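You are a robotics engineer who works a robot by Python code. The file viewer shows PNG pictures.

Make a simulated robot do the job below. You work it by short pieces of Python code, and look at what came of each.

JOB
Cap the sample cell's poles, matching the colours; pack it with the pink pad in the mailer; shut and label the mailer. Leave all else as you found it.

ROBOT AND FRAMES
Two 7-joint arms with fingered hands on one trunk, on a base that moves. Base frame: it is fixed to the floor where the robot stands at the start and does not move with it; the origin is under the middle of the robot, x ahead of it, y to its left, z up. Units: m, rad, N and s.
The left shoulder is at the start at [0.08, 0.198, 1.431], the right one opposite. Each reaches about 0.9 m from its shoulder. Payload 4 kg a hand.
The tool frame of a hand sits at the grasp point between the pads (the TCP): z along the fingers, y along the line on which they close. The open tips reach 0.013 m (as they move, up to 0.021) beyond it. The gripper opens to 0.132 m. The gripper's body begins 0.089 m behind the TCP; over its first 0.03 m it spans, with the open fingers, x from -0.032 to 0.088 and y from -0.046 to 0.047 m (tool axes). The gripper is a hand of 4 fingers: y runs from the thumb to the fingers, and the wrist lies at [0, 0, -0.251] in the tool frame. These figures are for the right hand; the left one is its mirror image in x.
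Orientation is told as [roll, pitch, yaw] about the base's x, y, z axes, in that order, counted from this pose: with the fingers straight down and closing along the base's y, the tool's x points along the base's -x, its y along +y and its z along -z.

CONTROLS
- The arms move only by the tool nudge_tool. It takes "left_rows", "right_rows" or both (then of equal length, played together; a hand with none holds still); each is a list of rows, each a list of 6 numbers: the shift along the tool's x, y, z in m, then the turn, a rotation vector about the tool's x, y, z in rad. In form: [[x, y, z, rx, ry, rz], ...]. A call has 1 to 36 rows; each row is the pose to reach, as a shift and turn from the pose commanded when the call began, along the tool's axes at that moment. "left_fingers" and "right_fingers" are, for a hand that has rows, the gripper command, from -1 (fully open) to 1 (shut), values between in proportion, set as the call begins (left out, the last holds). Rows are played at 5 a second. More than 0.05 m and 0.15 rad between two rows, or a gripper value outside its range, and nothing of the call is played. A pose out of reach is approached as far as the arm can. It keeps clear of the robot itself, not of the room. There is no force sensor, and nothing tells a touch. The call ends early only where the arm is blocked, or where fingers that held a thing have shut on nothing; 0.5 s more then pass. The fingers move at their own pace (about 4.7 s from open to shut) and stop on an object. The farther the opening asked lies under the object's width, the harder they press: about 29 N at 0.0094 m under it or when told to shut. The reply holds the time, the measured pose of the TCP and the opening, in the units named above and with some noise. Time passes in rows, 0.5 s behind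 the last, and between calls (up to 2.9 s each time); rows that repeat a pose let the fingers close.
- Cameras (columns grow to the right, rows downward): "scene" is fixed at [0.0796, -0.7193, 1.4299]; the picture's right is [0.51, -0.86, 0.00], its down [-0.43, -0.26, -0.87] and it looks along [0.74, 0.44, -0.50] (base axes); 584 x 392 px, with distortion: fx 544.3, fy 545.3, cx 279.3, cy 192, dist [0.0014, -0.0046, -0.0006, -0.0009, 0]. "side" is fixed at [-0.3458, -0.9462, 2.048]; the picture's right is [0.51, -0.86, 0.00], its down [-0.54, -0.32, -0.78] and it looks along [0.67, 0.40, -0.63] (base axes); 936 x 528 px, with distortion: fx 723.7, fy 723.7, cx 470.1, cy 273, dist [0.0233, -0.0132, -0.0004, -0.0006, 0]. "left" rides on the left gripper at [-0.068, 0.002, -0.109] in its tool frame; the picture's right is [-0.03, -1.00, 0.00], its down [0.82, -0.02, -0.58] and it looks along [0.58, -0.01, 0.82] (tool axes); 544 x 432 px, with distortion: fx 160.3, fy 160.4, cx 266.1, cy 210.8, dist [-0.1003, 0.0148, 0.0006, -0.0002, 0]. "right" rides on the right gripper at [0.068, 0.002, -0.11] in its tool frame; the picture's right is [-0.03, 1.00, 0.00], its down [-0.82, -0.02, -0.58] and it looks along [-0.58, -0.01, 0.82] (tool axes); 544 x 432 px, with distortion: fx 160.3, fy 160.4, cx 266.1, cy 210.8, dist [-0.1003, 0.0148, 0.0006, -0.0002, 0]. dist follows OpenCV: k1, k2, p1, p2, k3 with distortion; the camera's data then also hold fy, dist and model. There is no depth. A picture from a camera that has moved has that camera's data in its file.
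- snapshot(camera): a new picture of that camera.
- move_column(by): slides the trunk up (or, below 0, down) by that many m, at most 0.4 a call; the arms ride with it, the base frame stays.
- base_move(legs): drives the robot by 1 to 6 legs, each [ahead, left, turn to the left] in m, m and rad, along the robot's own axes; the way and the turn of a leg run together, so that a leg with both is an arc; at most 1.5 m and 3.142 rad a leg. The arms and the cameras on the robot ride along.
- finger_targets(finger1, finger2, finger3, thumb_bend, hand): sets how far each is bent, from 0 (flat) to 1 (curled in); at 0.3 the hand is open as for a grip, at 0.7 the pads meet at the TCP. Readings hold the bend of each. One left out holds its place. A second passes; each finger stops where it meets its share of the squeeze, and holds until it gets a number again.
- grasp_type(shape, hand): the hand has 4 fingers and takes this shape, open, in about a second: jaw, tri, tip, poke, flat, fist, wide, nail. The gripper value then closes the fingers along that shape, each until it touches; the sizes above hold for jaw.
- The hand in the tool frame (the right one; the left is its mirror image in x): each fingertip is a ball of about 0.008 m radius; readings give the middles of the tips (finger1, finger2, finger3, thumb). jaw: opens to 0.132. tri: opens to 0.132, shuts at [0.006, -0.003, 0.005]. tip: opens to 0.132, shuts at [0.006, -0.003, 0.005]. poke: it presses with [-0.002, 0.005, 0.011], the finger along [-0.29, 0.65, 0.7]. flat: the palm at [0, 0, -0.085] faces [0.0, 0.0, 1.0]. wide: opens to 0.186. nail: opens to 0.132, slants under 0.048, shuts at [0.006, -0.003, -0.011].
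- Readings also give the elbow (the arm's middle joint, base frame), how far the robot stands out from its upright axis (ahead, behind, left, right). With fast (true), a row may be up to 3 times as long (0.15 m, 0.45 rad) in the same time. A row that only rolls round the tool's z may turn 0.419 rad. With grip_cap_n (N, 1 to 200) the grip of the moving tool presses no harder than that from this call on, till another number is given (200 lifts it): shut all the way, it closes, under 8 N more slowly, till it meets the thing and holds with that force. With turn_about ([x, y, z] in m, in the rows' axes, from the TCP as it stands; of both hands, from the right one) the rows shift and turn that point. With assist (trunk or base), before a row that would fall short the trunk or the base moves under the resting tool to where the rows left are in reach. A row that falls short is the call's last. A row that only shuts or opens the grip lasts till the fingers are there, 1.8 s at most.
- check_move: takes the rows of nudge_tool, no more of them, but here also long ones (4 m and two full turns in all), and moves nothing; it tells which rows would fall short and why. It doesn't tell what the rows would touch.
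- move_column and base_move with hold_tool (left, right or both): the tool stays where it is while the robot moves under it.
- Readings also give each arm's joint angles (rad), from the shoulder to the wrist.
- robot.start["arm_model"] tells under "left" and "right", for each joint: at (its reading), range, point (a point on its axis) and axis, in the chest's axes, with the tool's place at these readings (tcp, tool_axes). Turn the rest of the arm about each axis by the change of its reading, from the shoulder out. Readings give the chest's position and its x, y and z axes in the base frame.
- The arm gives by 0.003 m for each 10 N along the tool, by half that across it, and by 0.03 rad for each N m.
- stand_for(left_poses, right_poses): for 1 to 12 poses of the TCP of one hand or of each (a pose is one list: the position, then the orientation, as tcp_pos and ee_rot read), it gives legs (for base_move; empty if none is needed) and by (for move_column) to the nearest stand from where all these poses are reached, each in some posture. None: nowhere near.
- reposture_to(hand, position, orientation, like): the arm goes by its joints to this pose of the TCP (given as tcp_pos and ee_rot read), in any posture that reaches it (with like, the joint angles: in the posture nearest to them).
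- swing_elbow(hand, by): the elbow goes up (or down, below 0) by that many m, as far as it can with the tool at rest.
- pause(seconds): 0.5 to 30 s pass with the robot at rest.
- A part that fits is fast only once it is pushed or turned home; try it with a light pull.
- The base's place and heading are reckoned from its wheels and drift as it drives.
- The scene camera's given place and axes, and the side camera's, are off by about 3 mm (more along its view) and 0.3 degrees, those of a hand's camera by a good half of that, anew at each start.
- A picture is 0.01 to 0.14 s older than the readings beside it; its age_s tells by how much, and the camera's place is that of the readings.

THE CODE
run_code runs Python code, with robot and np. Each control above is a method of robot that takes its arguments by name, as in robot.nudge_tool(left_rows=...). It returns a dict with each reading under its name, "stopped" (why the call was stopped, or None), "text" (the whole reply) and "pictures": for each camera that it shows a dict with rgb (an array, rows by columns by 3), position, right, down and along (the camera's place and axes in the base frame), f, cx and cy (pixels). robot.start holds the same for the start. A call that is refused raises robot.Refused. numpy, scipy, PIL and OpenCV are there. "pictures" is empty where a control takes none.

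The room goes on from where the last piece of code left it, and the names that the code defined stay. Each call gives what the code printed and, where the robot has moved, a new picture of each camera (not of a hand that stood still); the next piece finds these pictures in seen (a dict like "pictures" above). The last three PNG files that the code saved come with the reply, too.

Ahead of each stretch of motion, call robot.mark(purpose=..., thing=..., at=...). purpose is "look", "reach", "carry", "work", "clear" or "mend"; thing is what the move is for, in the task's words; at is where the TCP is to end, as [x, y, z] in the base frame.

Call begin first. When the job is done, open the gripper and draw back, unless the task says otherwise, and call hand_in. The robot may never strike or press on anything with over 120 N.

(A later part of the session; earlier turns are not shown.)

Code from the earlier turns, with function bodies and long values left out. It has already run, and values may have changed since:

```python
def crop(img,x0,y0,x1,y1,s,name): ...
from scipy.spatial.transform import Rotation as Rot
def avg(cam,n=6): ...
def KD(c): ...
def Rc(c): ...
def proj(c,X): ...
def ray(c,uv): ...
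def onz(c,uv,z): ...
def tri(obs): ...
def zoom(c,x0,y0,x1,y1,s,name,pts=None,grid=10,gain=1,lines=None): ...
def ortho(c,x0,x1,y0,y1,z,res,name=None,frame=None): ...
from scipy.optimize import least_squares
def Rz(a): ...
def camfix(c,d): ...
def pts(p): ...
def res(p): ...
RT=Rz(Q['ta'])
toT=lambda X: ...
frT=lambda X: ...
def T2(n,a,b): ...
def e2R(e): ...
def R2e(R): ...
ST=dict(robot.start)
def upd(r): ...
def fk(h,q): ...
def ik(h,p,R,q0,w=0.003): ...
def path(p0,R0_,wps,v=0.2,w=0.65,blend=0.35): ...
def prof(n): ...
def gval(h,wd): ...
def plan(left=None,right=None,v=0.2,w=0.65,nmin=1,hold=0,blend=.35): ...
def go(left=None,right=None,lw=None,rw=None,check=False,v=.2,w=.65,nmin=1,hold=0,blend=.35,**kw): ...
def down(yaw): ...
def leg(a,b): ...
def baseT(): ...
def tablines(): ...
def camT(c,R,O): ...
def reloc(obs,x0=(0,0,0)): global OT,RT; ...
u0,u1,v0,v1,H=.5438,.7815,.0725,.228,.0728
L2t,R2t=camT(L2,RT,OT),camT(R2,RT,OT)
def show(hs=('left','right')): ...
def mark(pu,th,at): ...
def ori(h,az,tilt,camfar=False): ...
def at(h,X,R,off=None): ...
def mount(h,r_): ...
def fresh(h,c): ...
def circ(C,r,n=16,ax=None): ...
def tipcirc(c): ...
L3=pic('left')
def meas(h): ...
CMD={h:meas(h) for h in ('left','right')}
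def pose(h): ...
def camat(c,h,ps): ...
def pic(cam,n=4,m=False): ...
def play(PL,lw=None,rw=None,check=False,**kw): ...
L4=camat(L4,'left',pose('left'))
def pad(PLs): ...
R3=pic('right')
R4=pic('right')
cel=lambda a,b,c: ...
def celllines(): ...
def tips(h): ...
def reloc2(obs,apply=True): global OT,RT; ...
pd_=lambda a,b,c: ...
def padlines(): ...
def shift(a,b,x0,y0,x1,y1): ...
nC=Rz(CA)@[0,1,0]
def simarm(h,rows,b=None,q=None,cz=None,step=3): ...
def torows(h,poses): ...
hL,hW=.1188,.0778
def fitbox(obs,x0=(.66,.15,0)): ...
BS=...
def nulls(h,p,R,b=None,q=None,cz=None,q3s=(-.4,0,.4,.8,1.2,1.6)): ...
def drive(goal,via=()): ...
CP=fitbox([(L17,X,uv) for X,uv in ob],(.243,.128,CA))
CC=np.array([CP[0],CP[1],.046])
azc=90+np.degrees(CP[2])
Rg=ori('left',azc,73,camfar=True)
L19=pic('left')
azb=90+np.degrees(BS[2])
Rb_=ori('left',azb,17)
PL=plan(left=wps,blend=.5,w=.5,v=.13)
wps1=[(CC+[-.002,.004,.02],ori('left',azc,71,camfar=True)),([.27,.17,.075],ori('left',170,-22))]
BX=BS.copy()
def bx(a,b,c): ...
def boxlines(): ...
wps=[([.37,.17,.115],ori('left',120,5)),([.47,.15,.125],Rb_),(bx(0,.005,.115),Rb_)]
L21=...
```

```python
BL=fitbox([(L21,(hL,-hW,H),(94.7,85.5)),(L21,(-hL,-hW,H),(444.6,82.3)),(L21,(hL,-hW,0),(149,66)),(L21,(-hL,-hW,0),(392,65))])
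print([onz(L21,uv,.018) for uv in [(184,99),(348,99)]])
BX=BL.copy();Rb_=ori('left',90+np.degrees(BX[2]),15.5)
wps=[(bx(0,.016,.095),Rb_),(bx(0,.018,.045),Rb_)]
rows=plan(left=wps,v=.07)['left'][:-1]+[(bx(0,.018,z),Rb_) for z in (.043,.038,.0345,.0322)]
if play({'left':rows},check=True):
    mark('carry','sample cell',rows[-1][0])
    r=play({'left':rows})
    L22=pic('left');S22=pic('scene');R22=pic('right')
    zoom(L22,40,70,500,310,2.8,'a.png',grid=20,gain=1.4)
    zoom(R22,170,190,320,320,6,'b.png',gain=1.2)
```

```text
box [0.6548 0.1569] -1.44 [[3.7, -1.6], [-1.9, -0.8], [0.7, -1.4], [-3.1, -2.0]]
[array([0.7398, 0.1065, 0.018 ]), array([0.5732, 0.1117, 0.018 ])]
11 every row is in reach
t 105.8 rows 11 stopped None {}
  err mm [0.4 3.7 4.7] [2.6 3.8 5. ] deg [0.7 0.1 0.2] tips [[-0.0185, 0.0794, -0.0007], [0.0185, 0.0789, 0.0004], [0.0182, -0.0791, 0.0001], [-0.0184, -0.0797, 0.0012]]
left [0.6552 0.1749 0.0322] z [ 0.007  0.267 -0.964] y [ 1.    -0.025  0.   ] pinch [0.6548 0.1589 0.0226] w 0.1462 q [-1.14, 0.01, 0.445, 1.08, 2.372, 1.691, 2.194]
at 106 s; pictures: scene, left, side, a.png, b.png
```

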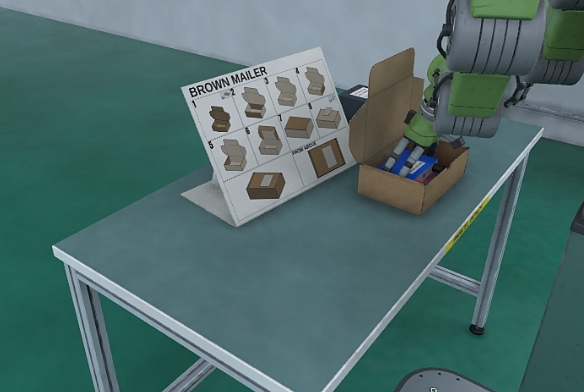

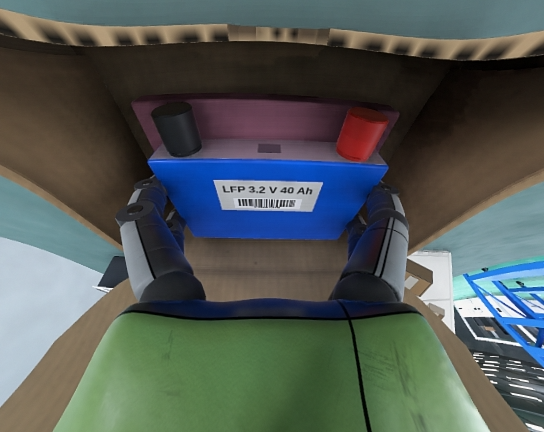

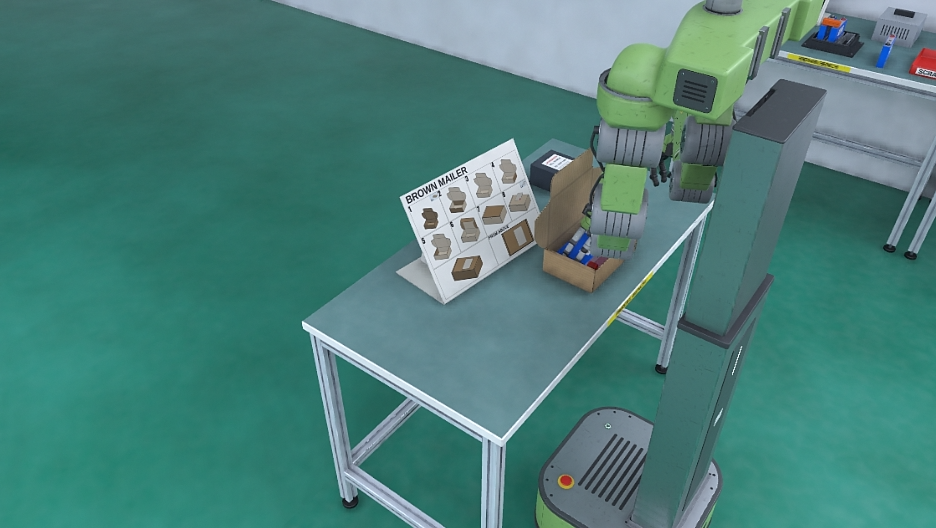

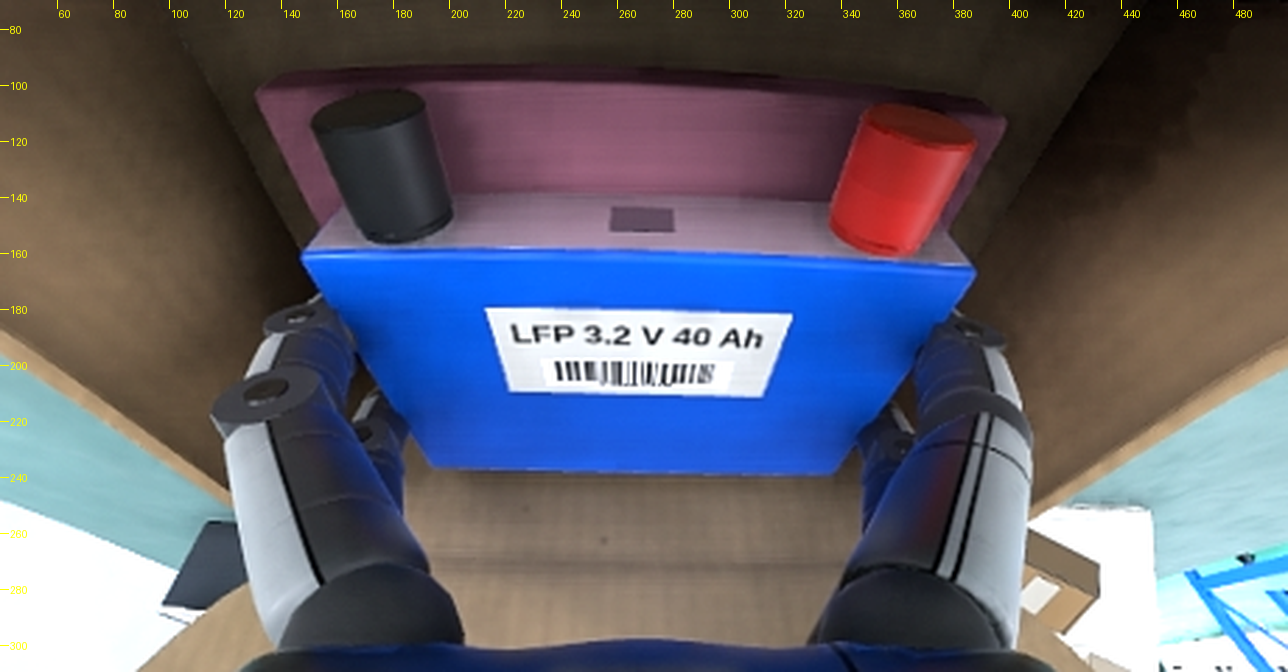

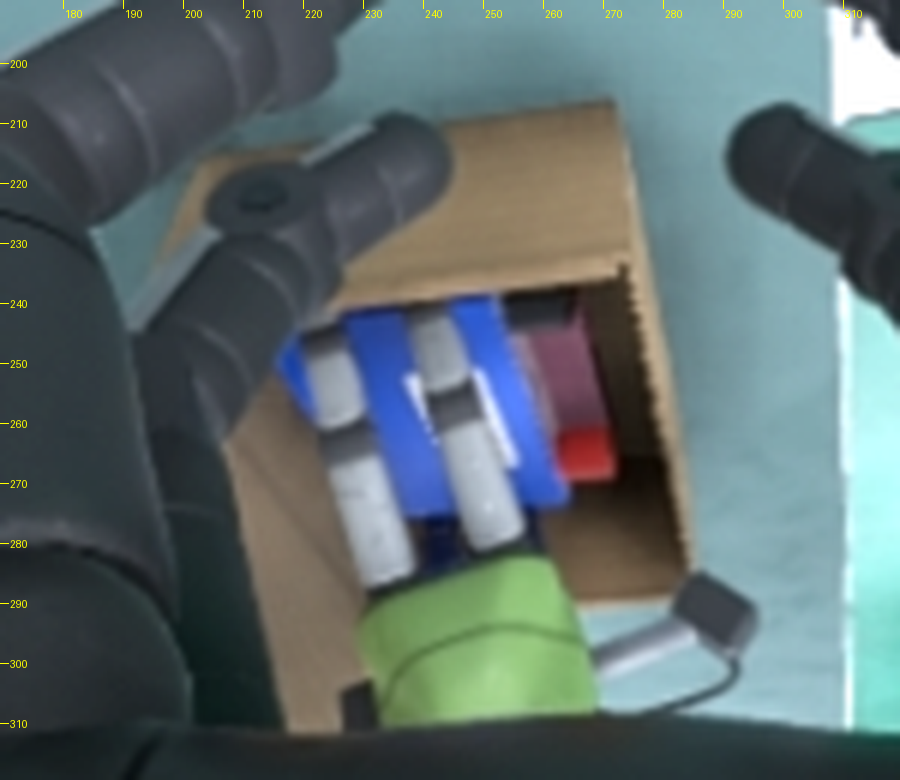

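```python
HB,HC,FA,LL,TL=.0762,.0725,.1075,.150,.0675
SG={'left':-1,'right':1}
def lidax(th):
    t=np.radians(th);B=Rz(BX[2]);return B@[1,0,0],B@[0,-np.cos(t),np.sin(t)],B@[0,-np.sin(t),-np.cos(t)]
def lidp(th,a,s,n=0):
    ea,es,en=lidax(th);return bx(0,HB,HC)+a*ea+s*es+n*en
def hand(h,z,cam):
    z=np.array(z,float);z/=np.linalg.norm(z);cam=np.array(cam,float);cam=cam-z*(cam@z);cam/=np.linalg.norm(cam);x=cam*SG[h];return np.array([x,np.cross(z,x),z]).T
def fork(h,th,be,d=.037,s=.108,eps=15,back=0):
    ea,es,en=lidax(th);b_,e=np.radians([be,eps]);ed=SG[h]*np.cos(b_)*ea+np.sin(b_)*en
    R=hand(h,-np.cos(e)*es-np.sin(e)*ed,ed);X=lidp(th,SG[h]*FA,s)+d*ed
    return X-R[:,2]*(.005+back),R
def dense(wps,v=.2,w=.65):
    f,T=path(*wps[0],wps[1:],v,w,.4);n=int(T*5)+2;return [f(s) for s in np.linspace(0,1,n)]
lab=[tri([(R3,(90.5,159.5)),(R4,(45.5,234.5)),(L3,(419,259.5))]),tri([(R2t,(323.7,262.3)),(L4,(395.5,297.8))])];print(lab)
for vb in (-.30,-.36):
    bC=np.array([BX[0]-.02,vb,np.pi/2+BS[2]]);print('==== stand',bC)
    for h in ('right',):
        seq=[fork(h,90,b_) for b_ in range(0,101,10)]+[fork(h,t_,95) for t_ in range(85,35,-5)]
        q=simarm(h,seq,b=bC,q=np.array([0,0,.5,1.3,2.3,2.3,-.8]),step=5)
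        Rt=hand('right',[0,np.cos(.5),-np.sin(.5)],[1,0,0]);Rt2=hand('right',[0,np.cos(.25),-np.sin(.25)],[1,0,0])
        print('tuck');q=simarm(h,dense([seq[-1],(lidp(40,.03,.21),Rt),(lidp(10,.03,.145),Rt2)]),b=bC,q=q,step=6)
        print('label');q=simarm(h,dense([(lidp(10,.03,.145),Rt2),([.95,.2,.11],Rt2),([.951,.39,.073],Rt2)]),b=bC,q=q,step=5)
```

```text
[(array([0.9117, 0.3733, 0.0746]), [array([ 0.9, -0.9]), array([ 0.2, -1.2]), array([0.2, 0.8])]), (array([0.9698, 0.4009, 0.0625]), [array([3.1, 3. ]), array([-7.2, -4.4])])]
==== stand [ 0.6348 -0.3     1.5128]
0 [0.802 0.229 0.185] err 0.000 [ 0.01  0.16  0.56  1.21  2.45  2.48 -0.92] elb [ 0.85 -0.07  0.36] wr [0.87 0.23 0.43]
5 [0.788 0.2   0.185] err 0.000 [-0.08 -0.04  0.47  1.61  2.46  2.31  0.13] elb [ 0.83 -0.14  0.32] wr [0.83 0.15 0.43]
10 [0.757 0.193 0.185] err 0.000 [-0.31 -0.03  0.39  1.7   2.18  2.31  1.13] elb [ 0.81 -0.15  0.31] wr [0.74 0.13 0.43]
15 [0.759 0.148 0.159] err 0.000 [-0.43 -0.39  0.17  2.08  2.44  1.45  1.66] elb [ 0.86 -0.29  0.3 ] wr [ 0.75 -0.01  0.35]
20 [0.758 0.12  0.116] err 0.000 [-0.67 -0.48 -0.09  1.94  1.83  0.78  2.77] elb [ 0.92 -0.35  0.32] wr [ 0.75 -0.11  0.22]
tuck
0 [0.758 0.12  0.116] err 0.000 [-0.67 -0.48 -0.09  1.94  1.83  0.78  2.77] elb [ 0.92 -0.35  0.32] wr [ 0.75 -0.11  0.22]
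6 [0.724 0.098 0.158] err 0.000 [-0.89 -0.56  0.01  2.06  1.83  1.05  1.88] elb [ 0.94 -0.33  0.32] wr [ 0.72 -0.13  0.27]
12 [0.689 0.076 0.199] err 0.000 [-1.09 -0.6   0.14  2.14  1.79  1.37  0.95] elb [ 0.95 -0.3   0.32] wr [ 0.69 -0.15  0.32]
16 [0.683 0.09  0.098] err 0.000 [-1.15 -0.37 -0.07  1.64  1.32  1.22  1.52] elb [ 0.92 -0.28  0.3 ] wr [ 0.68 -0.15  0.16]
label
0 [0.683 0.09  0.098] err 0.000 [-1.15 -0.37 -0.07  1.64  1.32  1.22  1.52] elb [ 0.92 -0.28  0.3 ] wr [ 0.68 -0.15  0.16]
5 [0.854 0.16  0.106] err 0.012 [-0.04 -0.38 -0.19  1.78  0.09  0.12  2.98] elb [ 0.83 -0.36  0.31] wr [ 0.84 -0.08  0.17]
10 [0.95  0.281 0.094] err 0.056 [ 0.11  0.01 -0.21  1.48  0.1   0.03  2.98] elb [ 0.84 -0.23  0.29] wr [0.88 0.05 0.16]
13 [0.951 0.39  0.073] err 0.025 [ 0.18  0.96 -0.43  0.05 -0.49  0.91  2.98] elb [0.9  0.01 0.4 ] wr [0.93 0.14 0.13]
==== stand [ 0.6348 -0.36    1.5128]
0 [0.802 0.229 0.185] err 0.000 [ 0.    0.43  0.38  1.    2.57  2.3  -0.81] elb [ 0.85 -0.08  0.39] wr [0.87 0.23 0.43]
5 [0.788 0.2   0.185] err 0.000 [-0.07  0.17  0.4   1.41  2.52  2.21  0.18] elb [ 0.83 -0.14  0.34] wr [0.83 0.15 0.43]
10 [0.757 0.193 0.185] err 0.000 [-0.27  0.17  0.34  1.5   2.26  2.2   1.17] elb [ 0.81 -0.16  0.33] wr [0.74 0.13 0.43]
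15 [0.759 0.148 0.159] err 0.000 [-0.36 -0.23  0.2   1.91  2.48  1.45  1.58] elb [ 0.84 -0.3   0.29] wr [ 0.75 -0.01  0.35]
20 [0.758 0.12  0.116] err 0.000 [-0.51 -0.35 -0.06  1.84  2.03  0.65  2.57] elb [ 0.88 -0.38  0.3 ] wr [ 0.75 -0.11  0.22]
tuck
0 [0.758 0.12  0.116] err 0.000 [-0.51 -0.35 -0.06  1.84  2.02  0.65  2.58] elb [ 0.88 -0.38  0.3 ] wr [ 0.75 -0.11  0.22]
6 [0.724 0.098 0.158] err 0.000 [-0.66 -0.44  0.05  1.96  2.04  0.87  1.7 ] elb [ 0.89 -0.38  0.31] wr [ 0.72 -0.13  0.27]
12 [0.689 0.076 0.199] err 0.000 [-0.84 -0.5   0.18  2.04  1.99  1.16  0.81] elb [ 0.91 -0.36  0.31] wr [ 0.69 -0.15  0.32]
16 [0.683 0.09  0.098] err 0.000 [-0.89 -0.28 -0.06  1.57  1.35  0.93  1.56] elb [ 0.89 -0.34  0.3 ] wr [ 0.68 -0.15  0.16]
label
0 [0.683 0.09  0.098] err 0.000 [-0.89 -0.28 -0.06  1.57  1.35  0.93  1.56] elb [ 0.89 -0.34  0.3 ] wr [ 0.68 -0.15  0.16]
5 [0.854 0.16  0.106] err 0.011 [-0.03 -0.21 -0.2   1.68  0.13  0.06  2.98] elb [ 0.83 -0.36  0.29] wr [ 0.84 -0.08  0.17]
10 [0.95  0.281 0.094] err 0.000 [ 0.28  0.23 -0.23  1.21  1.93 -0.39  1.31] elb [ 0.86 -0.22  0.3 ] wr [0.95 0.04 0.16]
13 [0.951 0.39  0.073] err 0.021 [ 0.19  0.75 -0.21  0.33  2.75 -0.54  0.55] elb [ 0.89 -0.07  0.38] wr [0.95 0.14 0.16]
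at 106 s; pictures: none, as the robot has not moved
```

```python
rows=[(bx(0,.018,z),Rb_) for z in (.034,.0355,.0355,.0355,.042,.06,.085)]+[(bx(0,.012,.11),Rb_),(bx(0,.004,.125),Rb_),(bx(0,0,.13),Rb_)]
mark('clear','sample cell',rows[-1][0])
r=play({'left':rows},lw=.166)
L23=pic('left');S23=pic('scene');R23=pic('right')
zoom(L23,90,50,450,300,3.6,'a.png',grid=20,gain=1.4,lines=boxlines())
```

```text
t 108.2 rows 10 stopped None {}
  err mm [-0.8  4.  -0.7] [ 1.4  5.4 -1.4] deg [-0.   0.1  0.1] tips [[-0.018, 0.0919, -0.0067], [0.0182, 0.0911, -0.006], [0.0181, -0.0908, -0.0059], [-0.0191, -0.0912, -0.0057]]
left [0.6548 0.1569 0.13  ] z [ 0.007  0.267 -0.964] y [ 1.    -0.025  0.   ] pinch [0.6544 0.1409 0.1204] w 0.1654 q [-1.175, -0.122, 0.681, 1.241, 2.192, 2.07, 1.976]
at 108 s; pictures: scene, left, side, a.png
```

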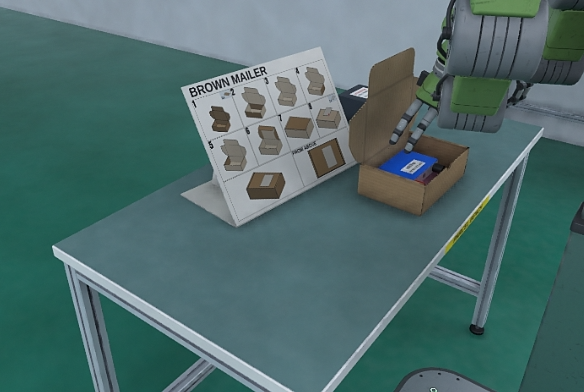

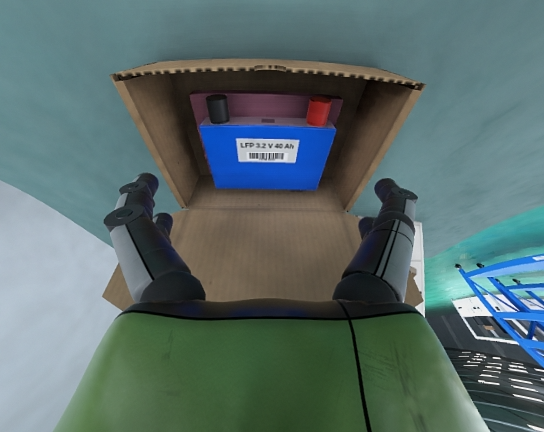

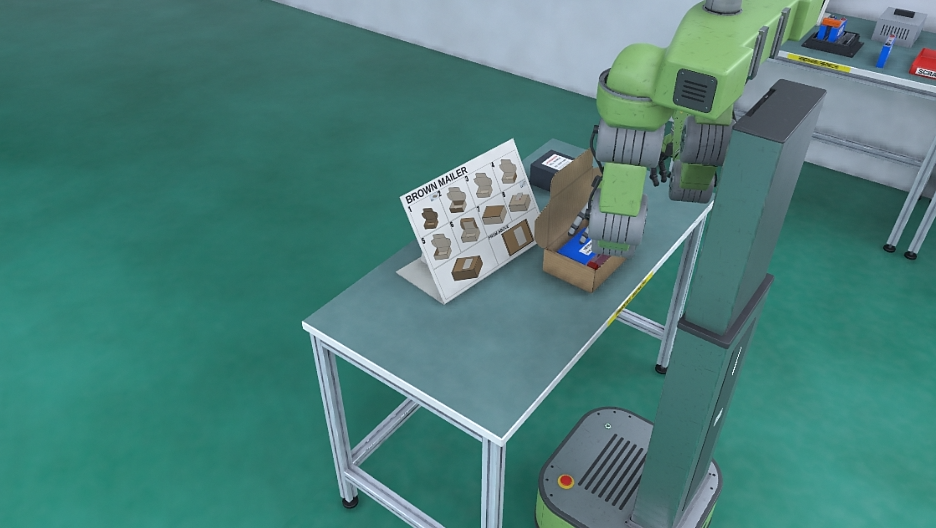

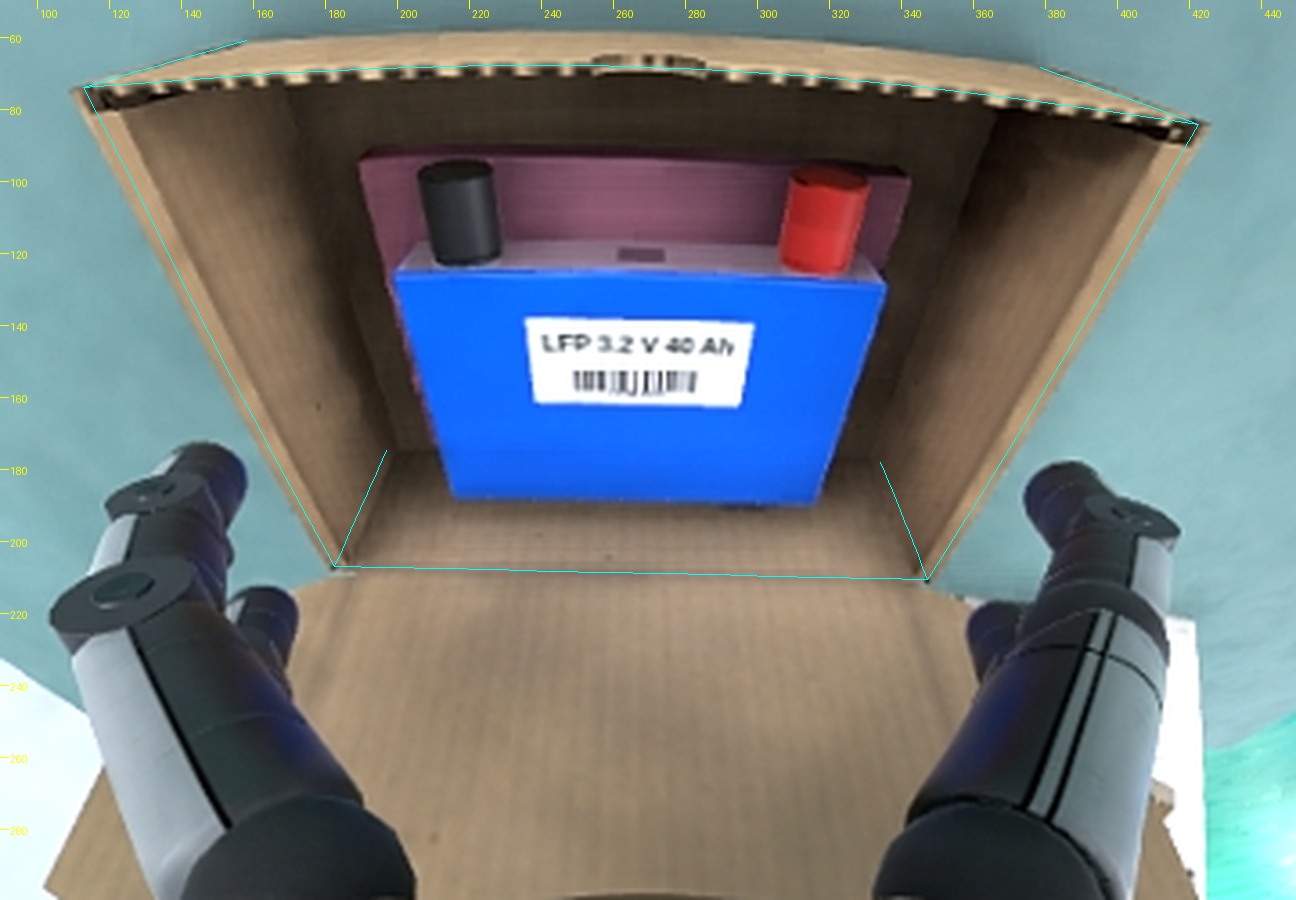

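```python
mark('reach','mailer',fork('left',90,0)[0])
r=drive((0.64,-0.335,np.pi/2-np.radians(2)))
# take the mean of the readings as the commanded pose
for h in CMD:
    m=meas(h);CMD[h]=((m[0]+toT(ST[h+'_tcp_pos'])+CMD[h][0])/3,Rot.from_matrix([m[1],RT.T@e2R(ST[h+'_ee_rot']),CMD[h][1]]).mean().as_matrix())
pre={h:fork(h,90,0,d=.085,s=.15) for h in SG}
W={'left':[([.47,.10,.21],ori('left',25,15)),pre['left']],'right':[([.89,.12,.22],ori('right',175,12)),pre['right']]}
PL=plan(**W,blend=.5)
if play(PL,check=True):
    upd(robot.grasp_type(shape='jaw',hand='left'));upd(robot.grasp_type(shape='jaw',hand='right'))
    r=play(PL,lw=.04,rw=.04,grip_cap_n=6)
    L24=pic('left');S24=pic('scene');R24=pic('right');D24=pic('side')
    def lidlines(th=90,bl=0,br=0,ph=0):
        ea,es,en=lidax(th);P=lambda a,s:lidp(th,a,s);L=[(P(-FA,0),P(-FA,LL)),(P(FA,0),P(FA,LL)),(P(-FA,LL),P(FA,LL))]
        for sg,be in ((-1,bl),(1,br)):
            ed=sg*np.cos(np.radians(be))*ea+np.sin(np.radians(be))*en
            q=[P(sg*FA,s)+d*ed for d,s in [(.01,.003),(.038,.022),(.064,.066),(.065,.120),(0,.1435)]];L+=list(zip(q[:-1],q[1:]))
        et=np.cos(np.radians(ph))*es+np.sin(np.radians(ph))*en;q=[P(-.103,LL),P(-.103,LL)+TL*et,P(.103,LL)+TL*et,P(.103,LL)]
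        return L+list(zip(q[:-1],q[1:]))
    zoom(L24,120,100,420,310,4,'a.png',lines=boxlines()+lidlines(),gain=1.2)
    zoom(R24,120,100,420,320,4,'b.png',lines=boxlines()+lidlines(),gain=1.2)
    zoom(S24,290,20,500,225,5,'c.png',lines=boxlines()+lidlines(),pts=np.r_[tips('left'),tips('right')],gain=1.2)
```

```text
t 110.6 None None [ 0.6447 -0.3385  1.5421]
left [ 3.6  0.6 -0.1] [ 3.6  2.1 -1.9] [-0.03  0.17  0.14]
right [4.4 2.  1.2] [2.8 0.8 2.4] [ 0.04 -0.14  0.3 ]
left [ 0.8277 -0.0434  0.13  ] z [ 0.016  0.267 -0.964] y [ 0.998 -0.058  0.   ] pinch [ 0.8268 -0.0594  0.1204] w 0.1654 q [-1.175, -0.122, 0.681, 1.239, 2.19, 2.072, 1.974]
right [ 1.0747 -0.1447  0.16  ] z [-0.085  0.018 -0.996] y [-0.208 -0.978  0.   ] pinch [ 1.0918 -0.1483  0.1535] w 0.0392 q [1.108, -0.651, 0.939, 1.632, 2.105, 2.632, -2.0]
16 every row is in reach
t 116.9 rows 16 stopped None {}
  err mm [-1.3  2.4 -1.5] [ 1.2  2.  -2. ] deg [ 0.1 -0.2  0.1] tips [[-0.0185, 0.0289, 0.0051], [0.0186, 0.0286, 0.0053], [0.0186, -0.0272, 0.0045], [-0.0179, -0.0279, 0.0046]]
  err mm [-1.6  1.5 -0.5] [-2.   0.9 -0.3] deg [-0.  -0.2 -0. ] tips [[0.0175, 0.028, 0.0057], [-0.0177, 0.028, 0.0053], [-0.0175, -0.0284, 0.0049], [0.0183, -0.028, 0.0042]]
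left [0.463  0.238  0.2273] z [ 0.259 -0.007 -0.966] y [-0.025 -1.    -0.   ] pinch [0.4469 0.2384 0.2178] w 0.0407 q [0.131, 0.157, 0.942, 0.75, 2.52, 2.384, -0.948]
right [0.8504 0.2282 0.2273] z [-0.259  0.007 -0.966] y [-0.025 -1.    -0.   ] pinch [0.8665 0.2278 0.2178] w 0.0404 q [0.112, 0.311, 0.529, 1.134, 2.332, 2.635, -1.094]
at 117 s; pictures: scene, right, left, side, a.png, b.png, c.png
```

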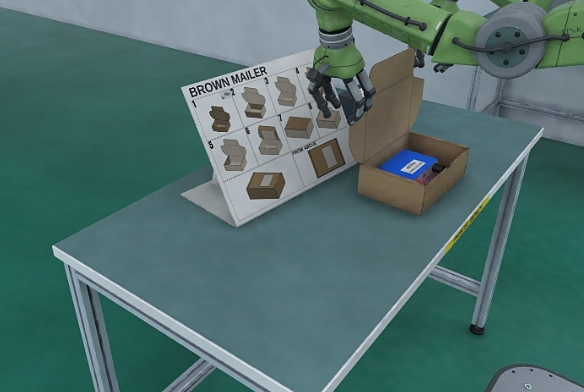

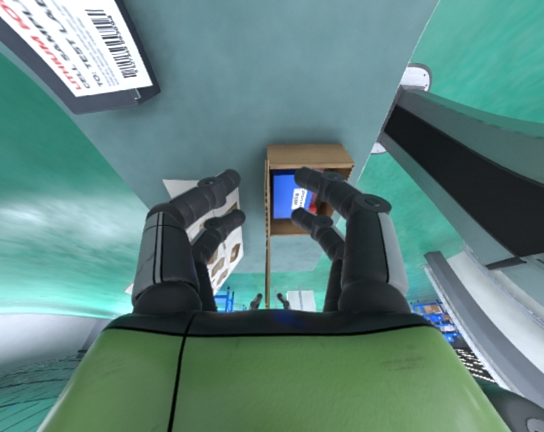

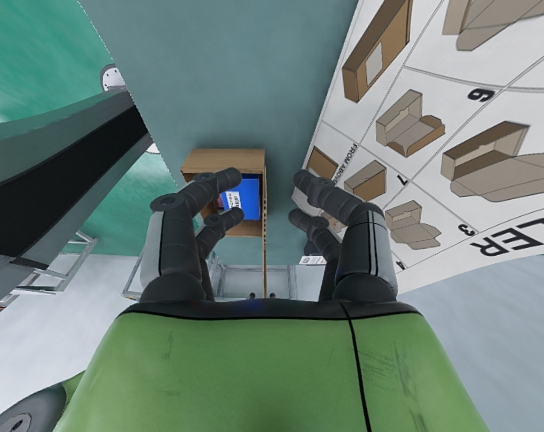

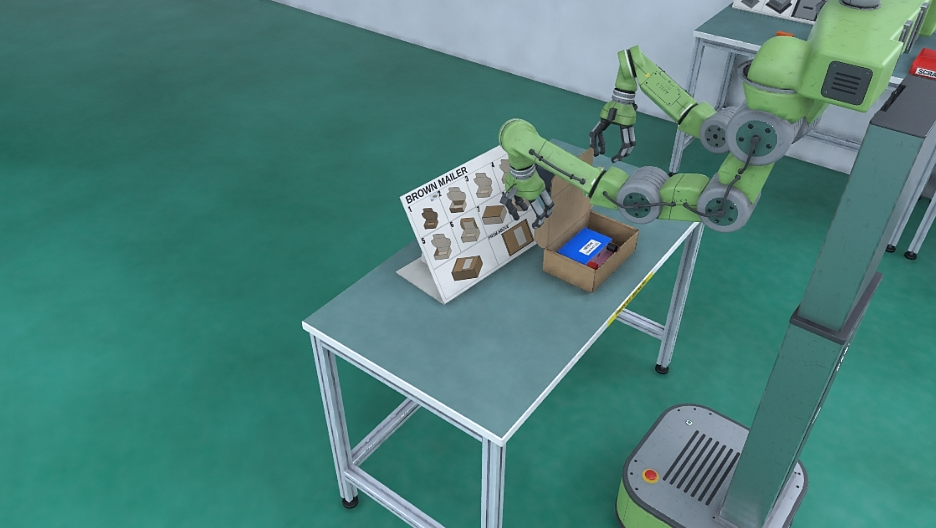

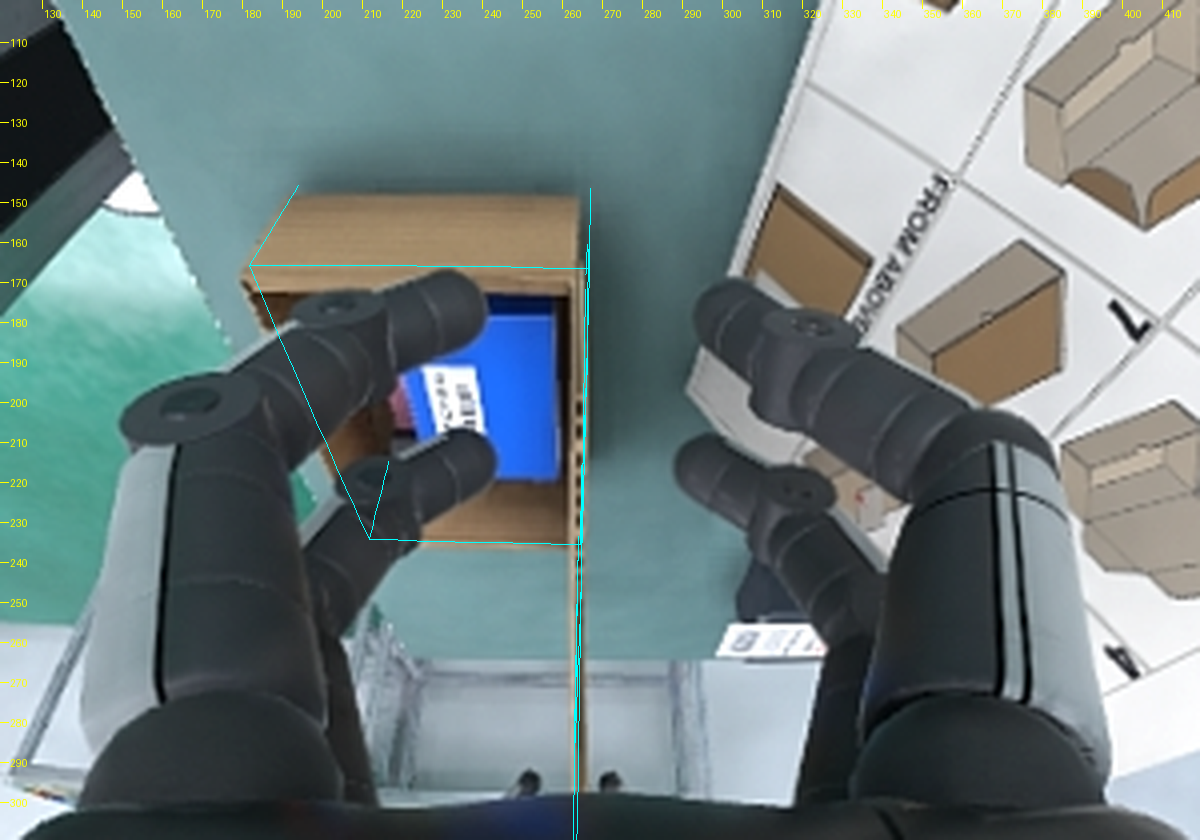

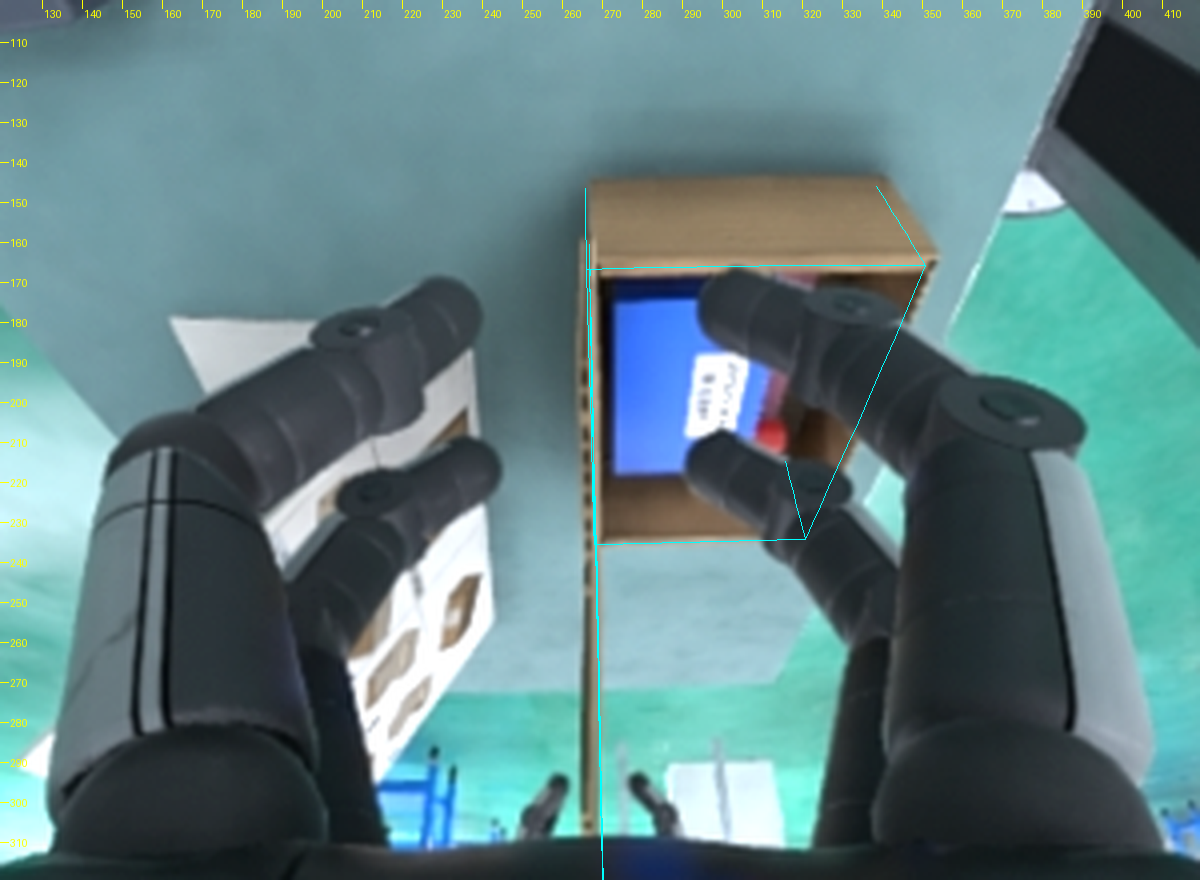

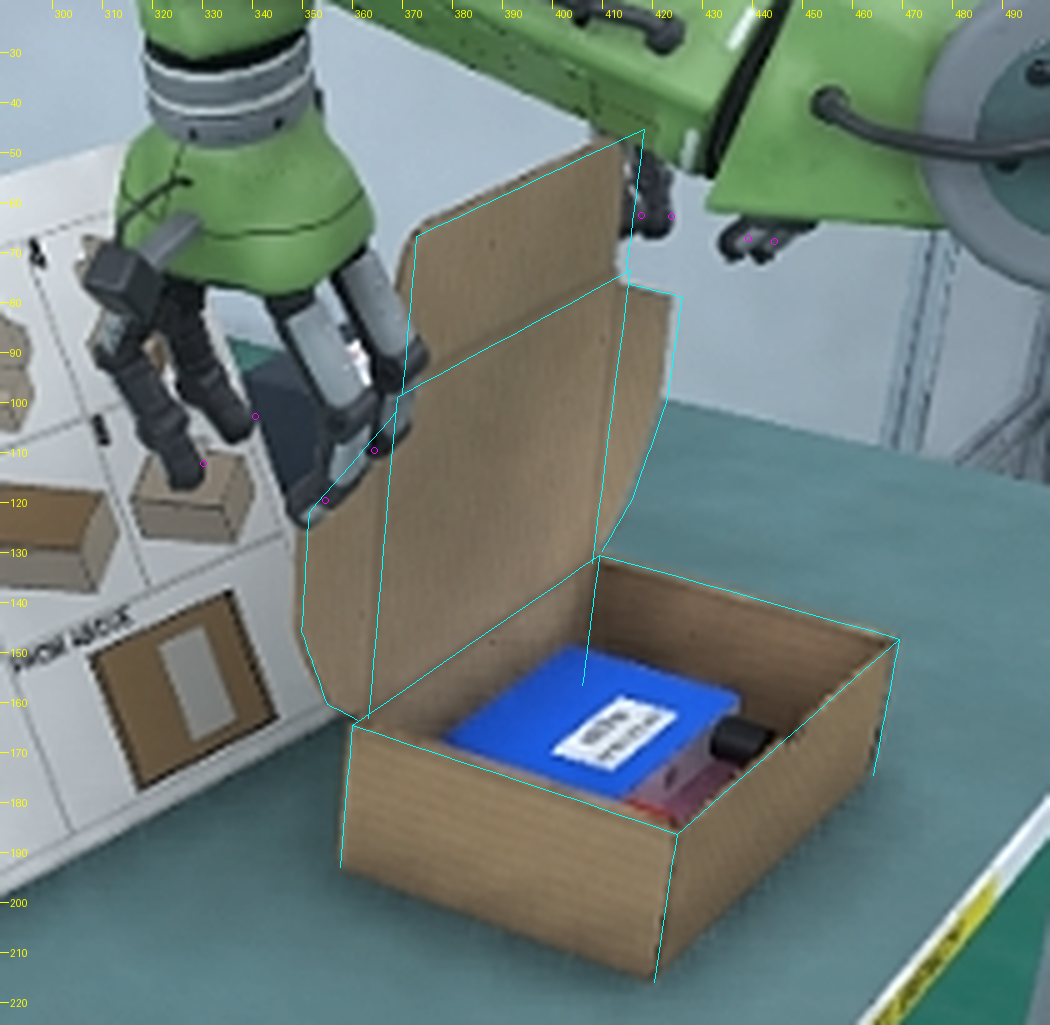

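```python
def fixhand(h,c,obs,wz=300):
    f=lambda p:np.r_[np.concatenate([proj(c,np.array(X)-p)[0]-uv for X,uv in obs]),wz*p[2]]
    s=least_squares(f,np.zeros(3));print(h,'fix',s.x,s.fun[:-1].round(1).reshape(-1,2).tolist())
    CMD[h]=(CMD[h][0]+s.x,CMD[h][1]);c['position']=c['position']+s.x;c['pose']=pose(h)
H=.0738
fixhand('left',L24,[(bx(-hL,-hW,0),(192.3,147.8)),(bx(-hL,hW,0),(264.3,148.3)),(bx(-hL,-hW,H),(179.3,169.3)),(bx(hL,hW,H),(263.5,236))])
fixhand('right',R24,[(bx(hL,hW,0),(266.7,144)),(bx(hL,-hW,0),(340.5,143)),(bx(hL,-hW,H),(354.3,163.7)),(bx(-hL,hW,H),(268.5,235))])
print(proj(L24,tips('right')),proj(R24,tips('left')))
for th in (90,91,92,93): print(th,proj(L24,[lidp(th,-.1725,.12),lidp(th,-.103,.2)]).ravel(),proj(R24,[lidp(th,.1725,.12),lidp(th,.103,.2)]).ravel())
zoom(R24,0,0,180,130,6,'c.png')
TH0=91.7
W={h:[fork(h,TH0,0)] for h in SG}
PL=plan(**W,v=.07)
if play(PL,check=True):
    mark('reach','mailer',W['right'][0][0])
    r=play(PL,lw=.014,rw=.014)
    L25=pic('left');S25=pic('scene');R25=pic('right')
    zoom(L25,170,130,370,310,5,'a.png',lines=boxlines(),gain=1.2)
    zoom(R25,170,130,370,310,5,'b.png',lines=boxlines(),gain=1.2)
```

```text
left fix [-0.0044  0.0056 -0.0003] [[-0.0, 0.2], [0.1, 0.3], [0.4, -0.9], [-0.8, 0.8]]
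right fix [-0.0069  0.0023 -0.0012] [[0.1, -0.2], [0.2, 0.3], [-0.5, -0.3], [0.3, 0.0]]
[[251.8423 294.7215]
 [251.0235 295.7871]
 [272.3509 296.2913]
 [271.488  295.5888]] [[278.8432 295.5845]
 [279.4636 296.5315]
 [258.2873 297.1891]
 [258.8941 296.1022]]
90 [261.018  193.892  259.0791 290.4106] [269.3599 186.4121 271.4769 288.6246]
91 [262.9855 193.9245 262.2367 290.4365] [267.2842 186.4482 268.1402 288.6505]
92 [264.9521 193.9335 265.3922 290.399 ] [265.2098 186.4609 264.8065 288.6094]
93 [266.9163 193.9189 268.5422 290.2981] [263.1385 186.4502 261.4795 288.5014]
7 every row is in reach
t 119.4 rows 7 stopped None {}
  err mm [ 1.5 -5.4  0.8] [ 3.4 -4.3 -1. ] deg [ 0.  -0.1  0.2] tips [[-0.0182, 0.0154, 0.0044], [0.0185, 0.0157, 0.0049], [0.0183, -0.015, 0.0042], [-0.0188, -0.0154, 0.0051]]
  err mm [ 5.9 -0.3  1.6] [ 4.6 -0.2  0.4] deg [ 0.  -0.4  0.1] tips [[0.0178, 0.0144, 0.0052], [-0.0183, 0.0153, 0.0044], [-0.0182, -0.0142, 0.0051], [0.0188, -0.0152, 0.0057]]
left [0.511  0.2401 0.1853] z [ 0.258 -0.035 -0.966] y [-0.025 -0.999  0.03 ] pinch [0.4949 0.2402 0.1758] w 0.0136 q [0.026, 0.173, 0.815, 0.785, 2.599, 2.257, -0.773]
right [0.8025 0.2328 0.1853] z [-0.259 -0.022 -0.966] y [-0.025 -0.999  0.03 ] pinch [0.8186 0.2321 0.1758] w 0.0142 q [0.028, 0.36, 0.375, 1.143, 2.47, 2.443, -0.885]
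at 119 s; pictures: scene, right, left, side, c.png, a.png, b.png
```

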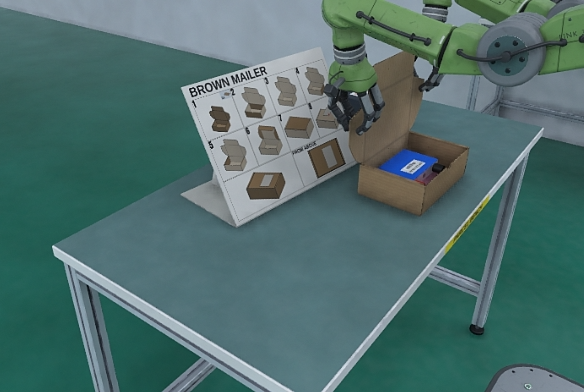

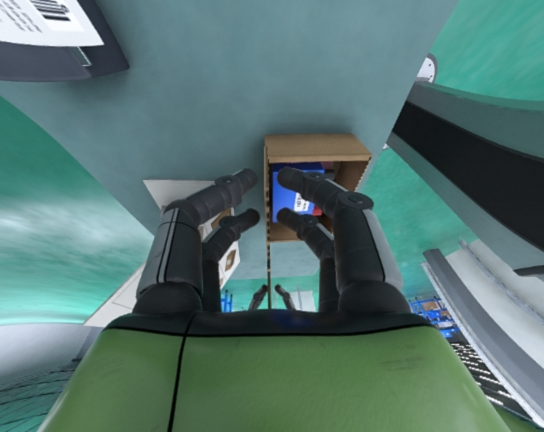

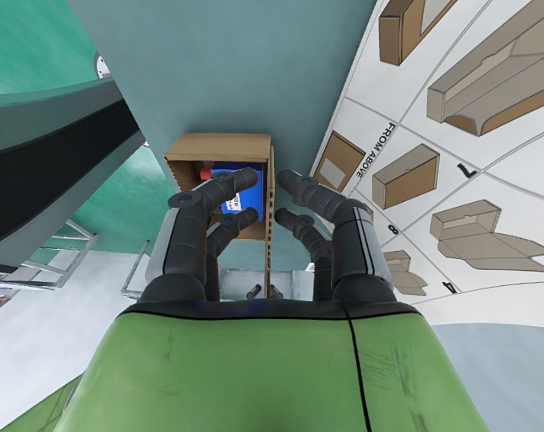

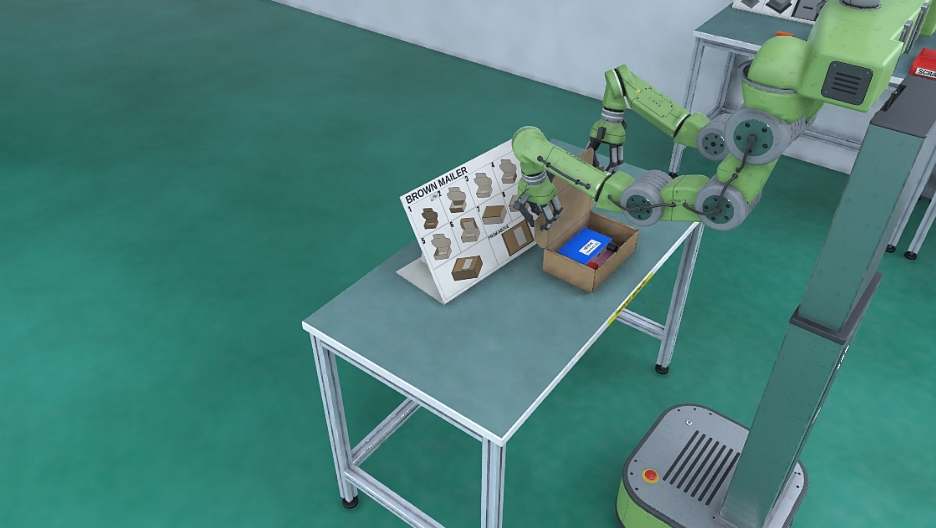

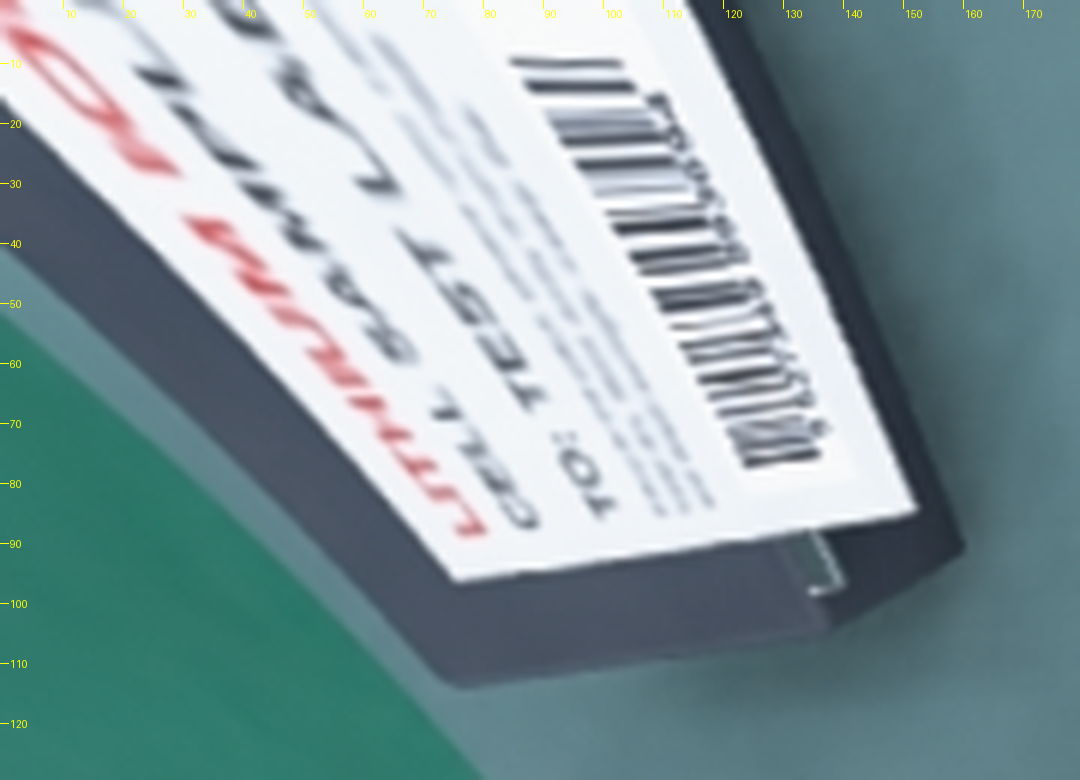

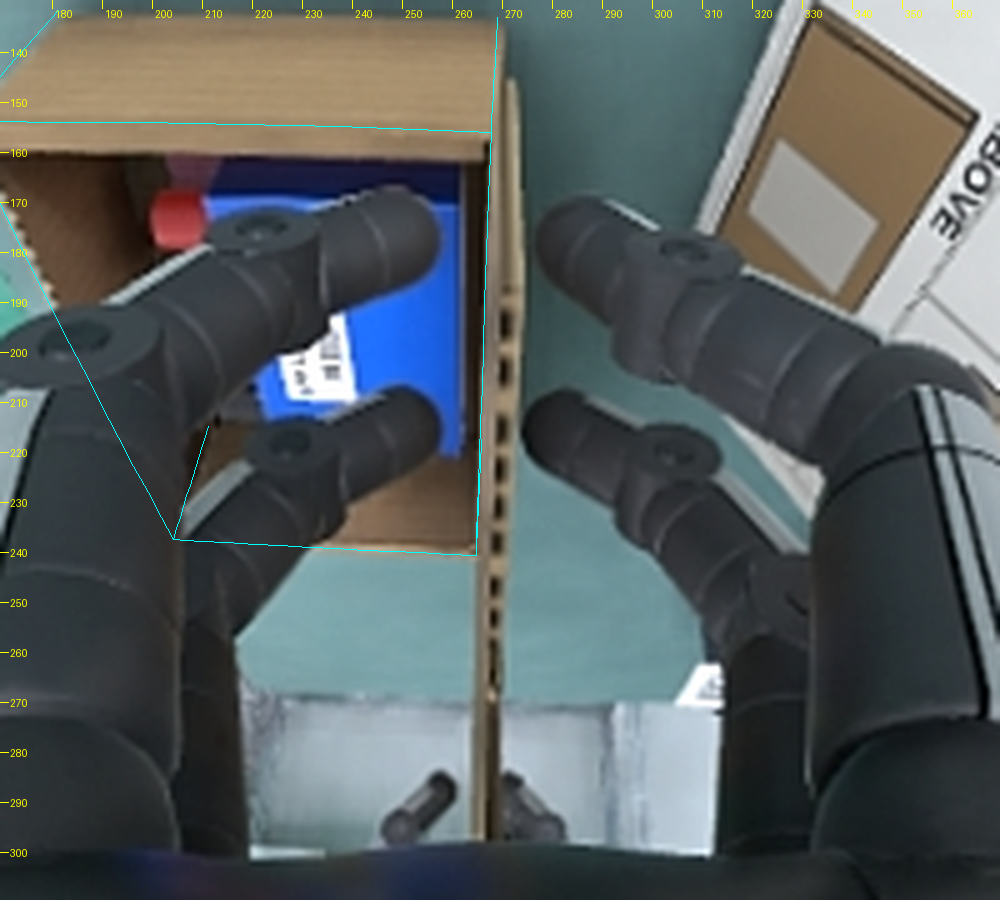

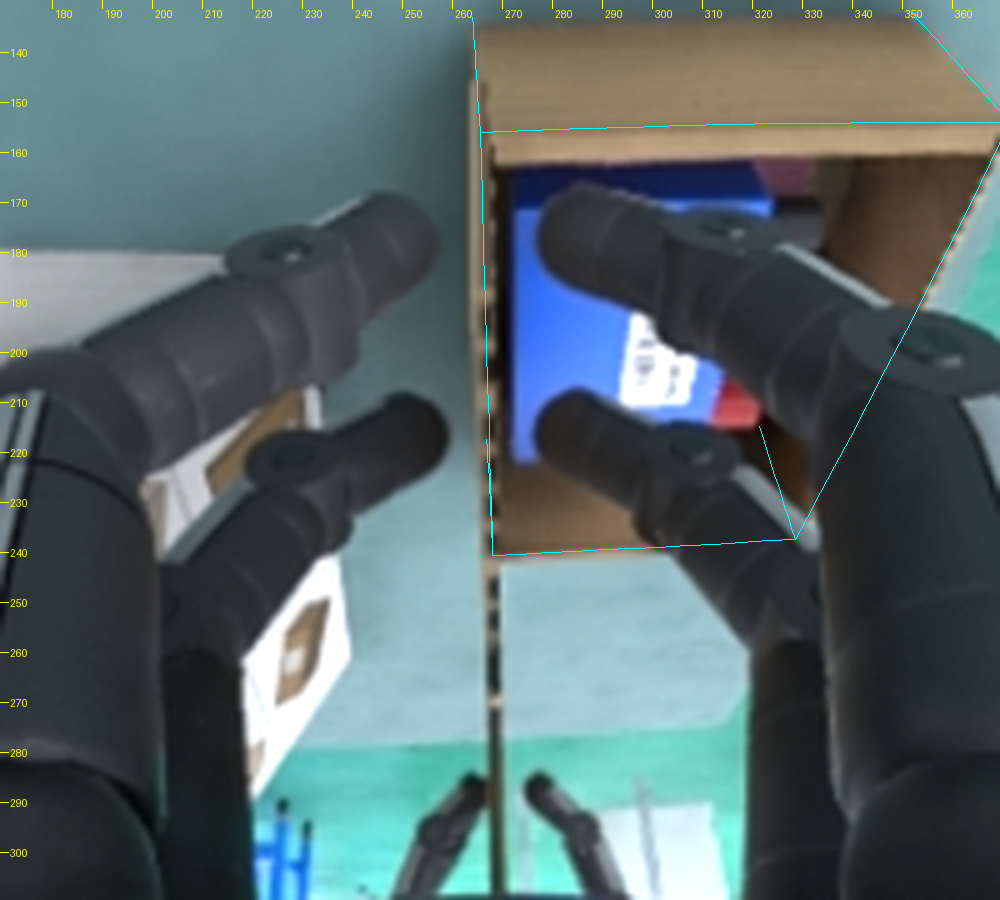

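```python
CMD['left']=(CMD['left'][0]+[0,-.0028,0],CMD['left'][1])
bs=[0,2]+list(2+103*prof(19))
PL={h:[fork(h,92,b_) for b_ in bs] for h in SG}
if play(PL,check=True):
    mark('work','mailer',PL['right'][-1][0])
    r=play(PL,lw=.0075,rw=.0075,grip_cap_n=12)
    L26=pic('left');S26=pic('scene');R26=pic('right');D26=pic('side')
    zoom(L26,150,90,390,310,4.5,'a.png',lines=boxlines()+lidlines(92,100,100),gain=1.3)
    zoom(R26,150,90,390,310,4.5,'b.png',lines=boxlines()+lidlines(92,100,100),gain=1.3)
```

```text
21 every row is in reach
t 124.1 rows 21 stopped None {}
  err mm [ 2.8 -2.7  0.8] [ 4.1 -1.6 -0.2] deg [-0.1 -0.1 -0.1] tips [[-0.0176, 0.0126, 0.0056], [0.0177, 0.012, 0.0057], [0.0178, -0.0121, 0.0066], [-0.0188, -0.0123, 0.0049]]
  err mm [ 6.9 -2.9  1.8] [ 7.7 -1.4  2.8] deg [-0.4 -0.3  0. ] tips [[0.0183, 0.0121, 0.0051], [-0.0176, 0.0117, 0.005], [-0.0174, -0.0125, 0.0062], [0.0182, -0.0109, 0.0047]]
left [0.5583 0.2025 0.1866] z [-0.062  0.218 -0.974] y [ 0.972  0.234 -0.009] pinch [0.5621 0.1866 0.1776] w 0.008 q [-0.284, -0.054, 0.714, 1.29, 2.244, 2.19, 1.312]
right [0.7534 0.1976 0.1866] z [ 0.072  0.214 -0.974] y [-0.959  0.283 -0.009] pinch [0.7489 0.1819 0.1776] w 0.0066 q [-0.276, 0.15, 0.295, 1.593, 2.138, 2.347, 1.182]
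at 124 s; pictures: scene, right, left, side, a.png, b.png
```

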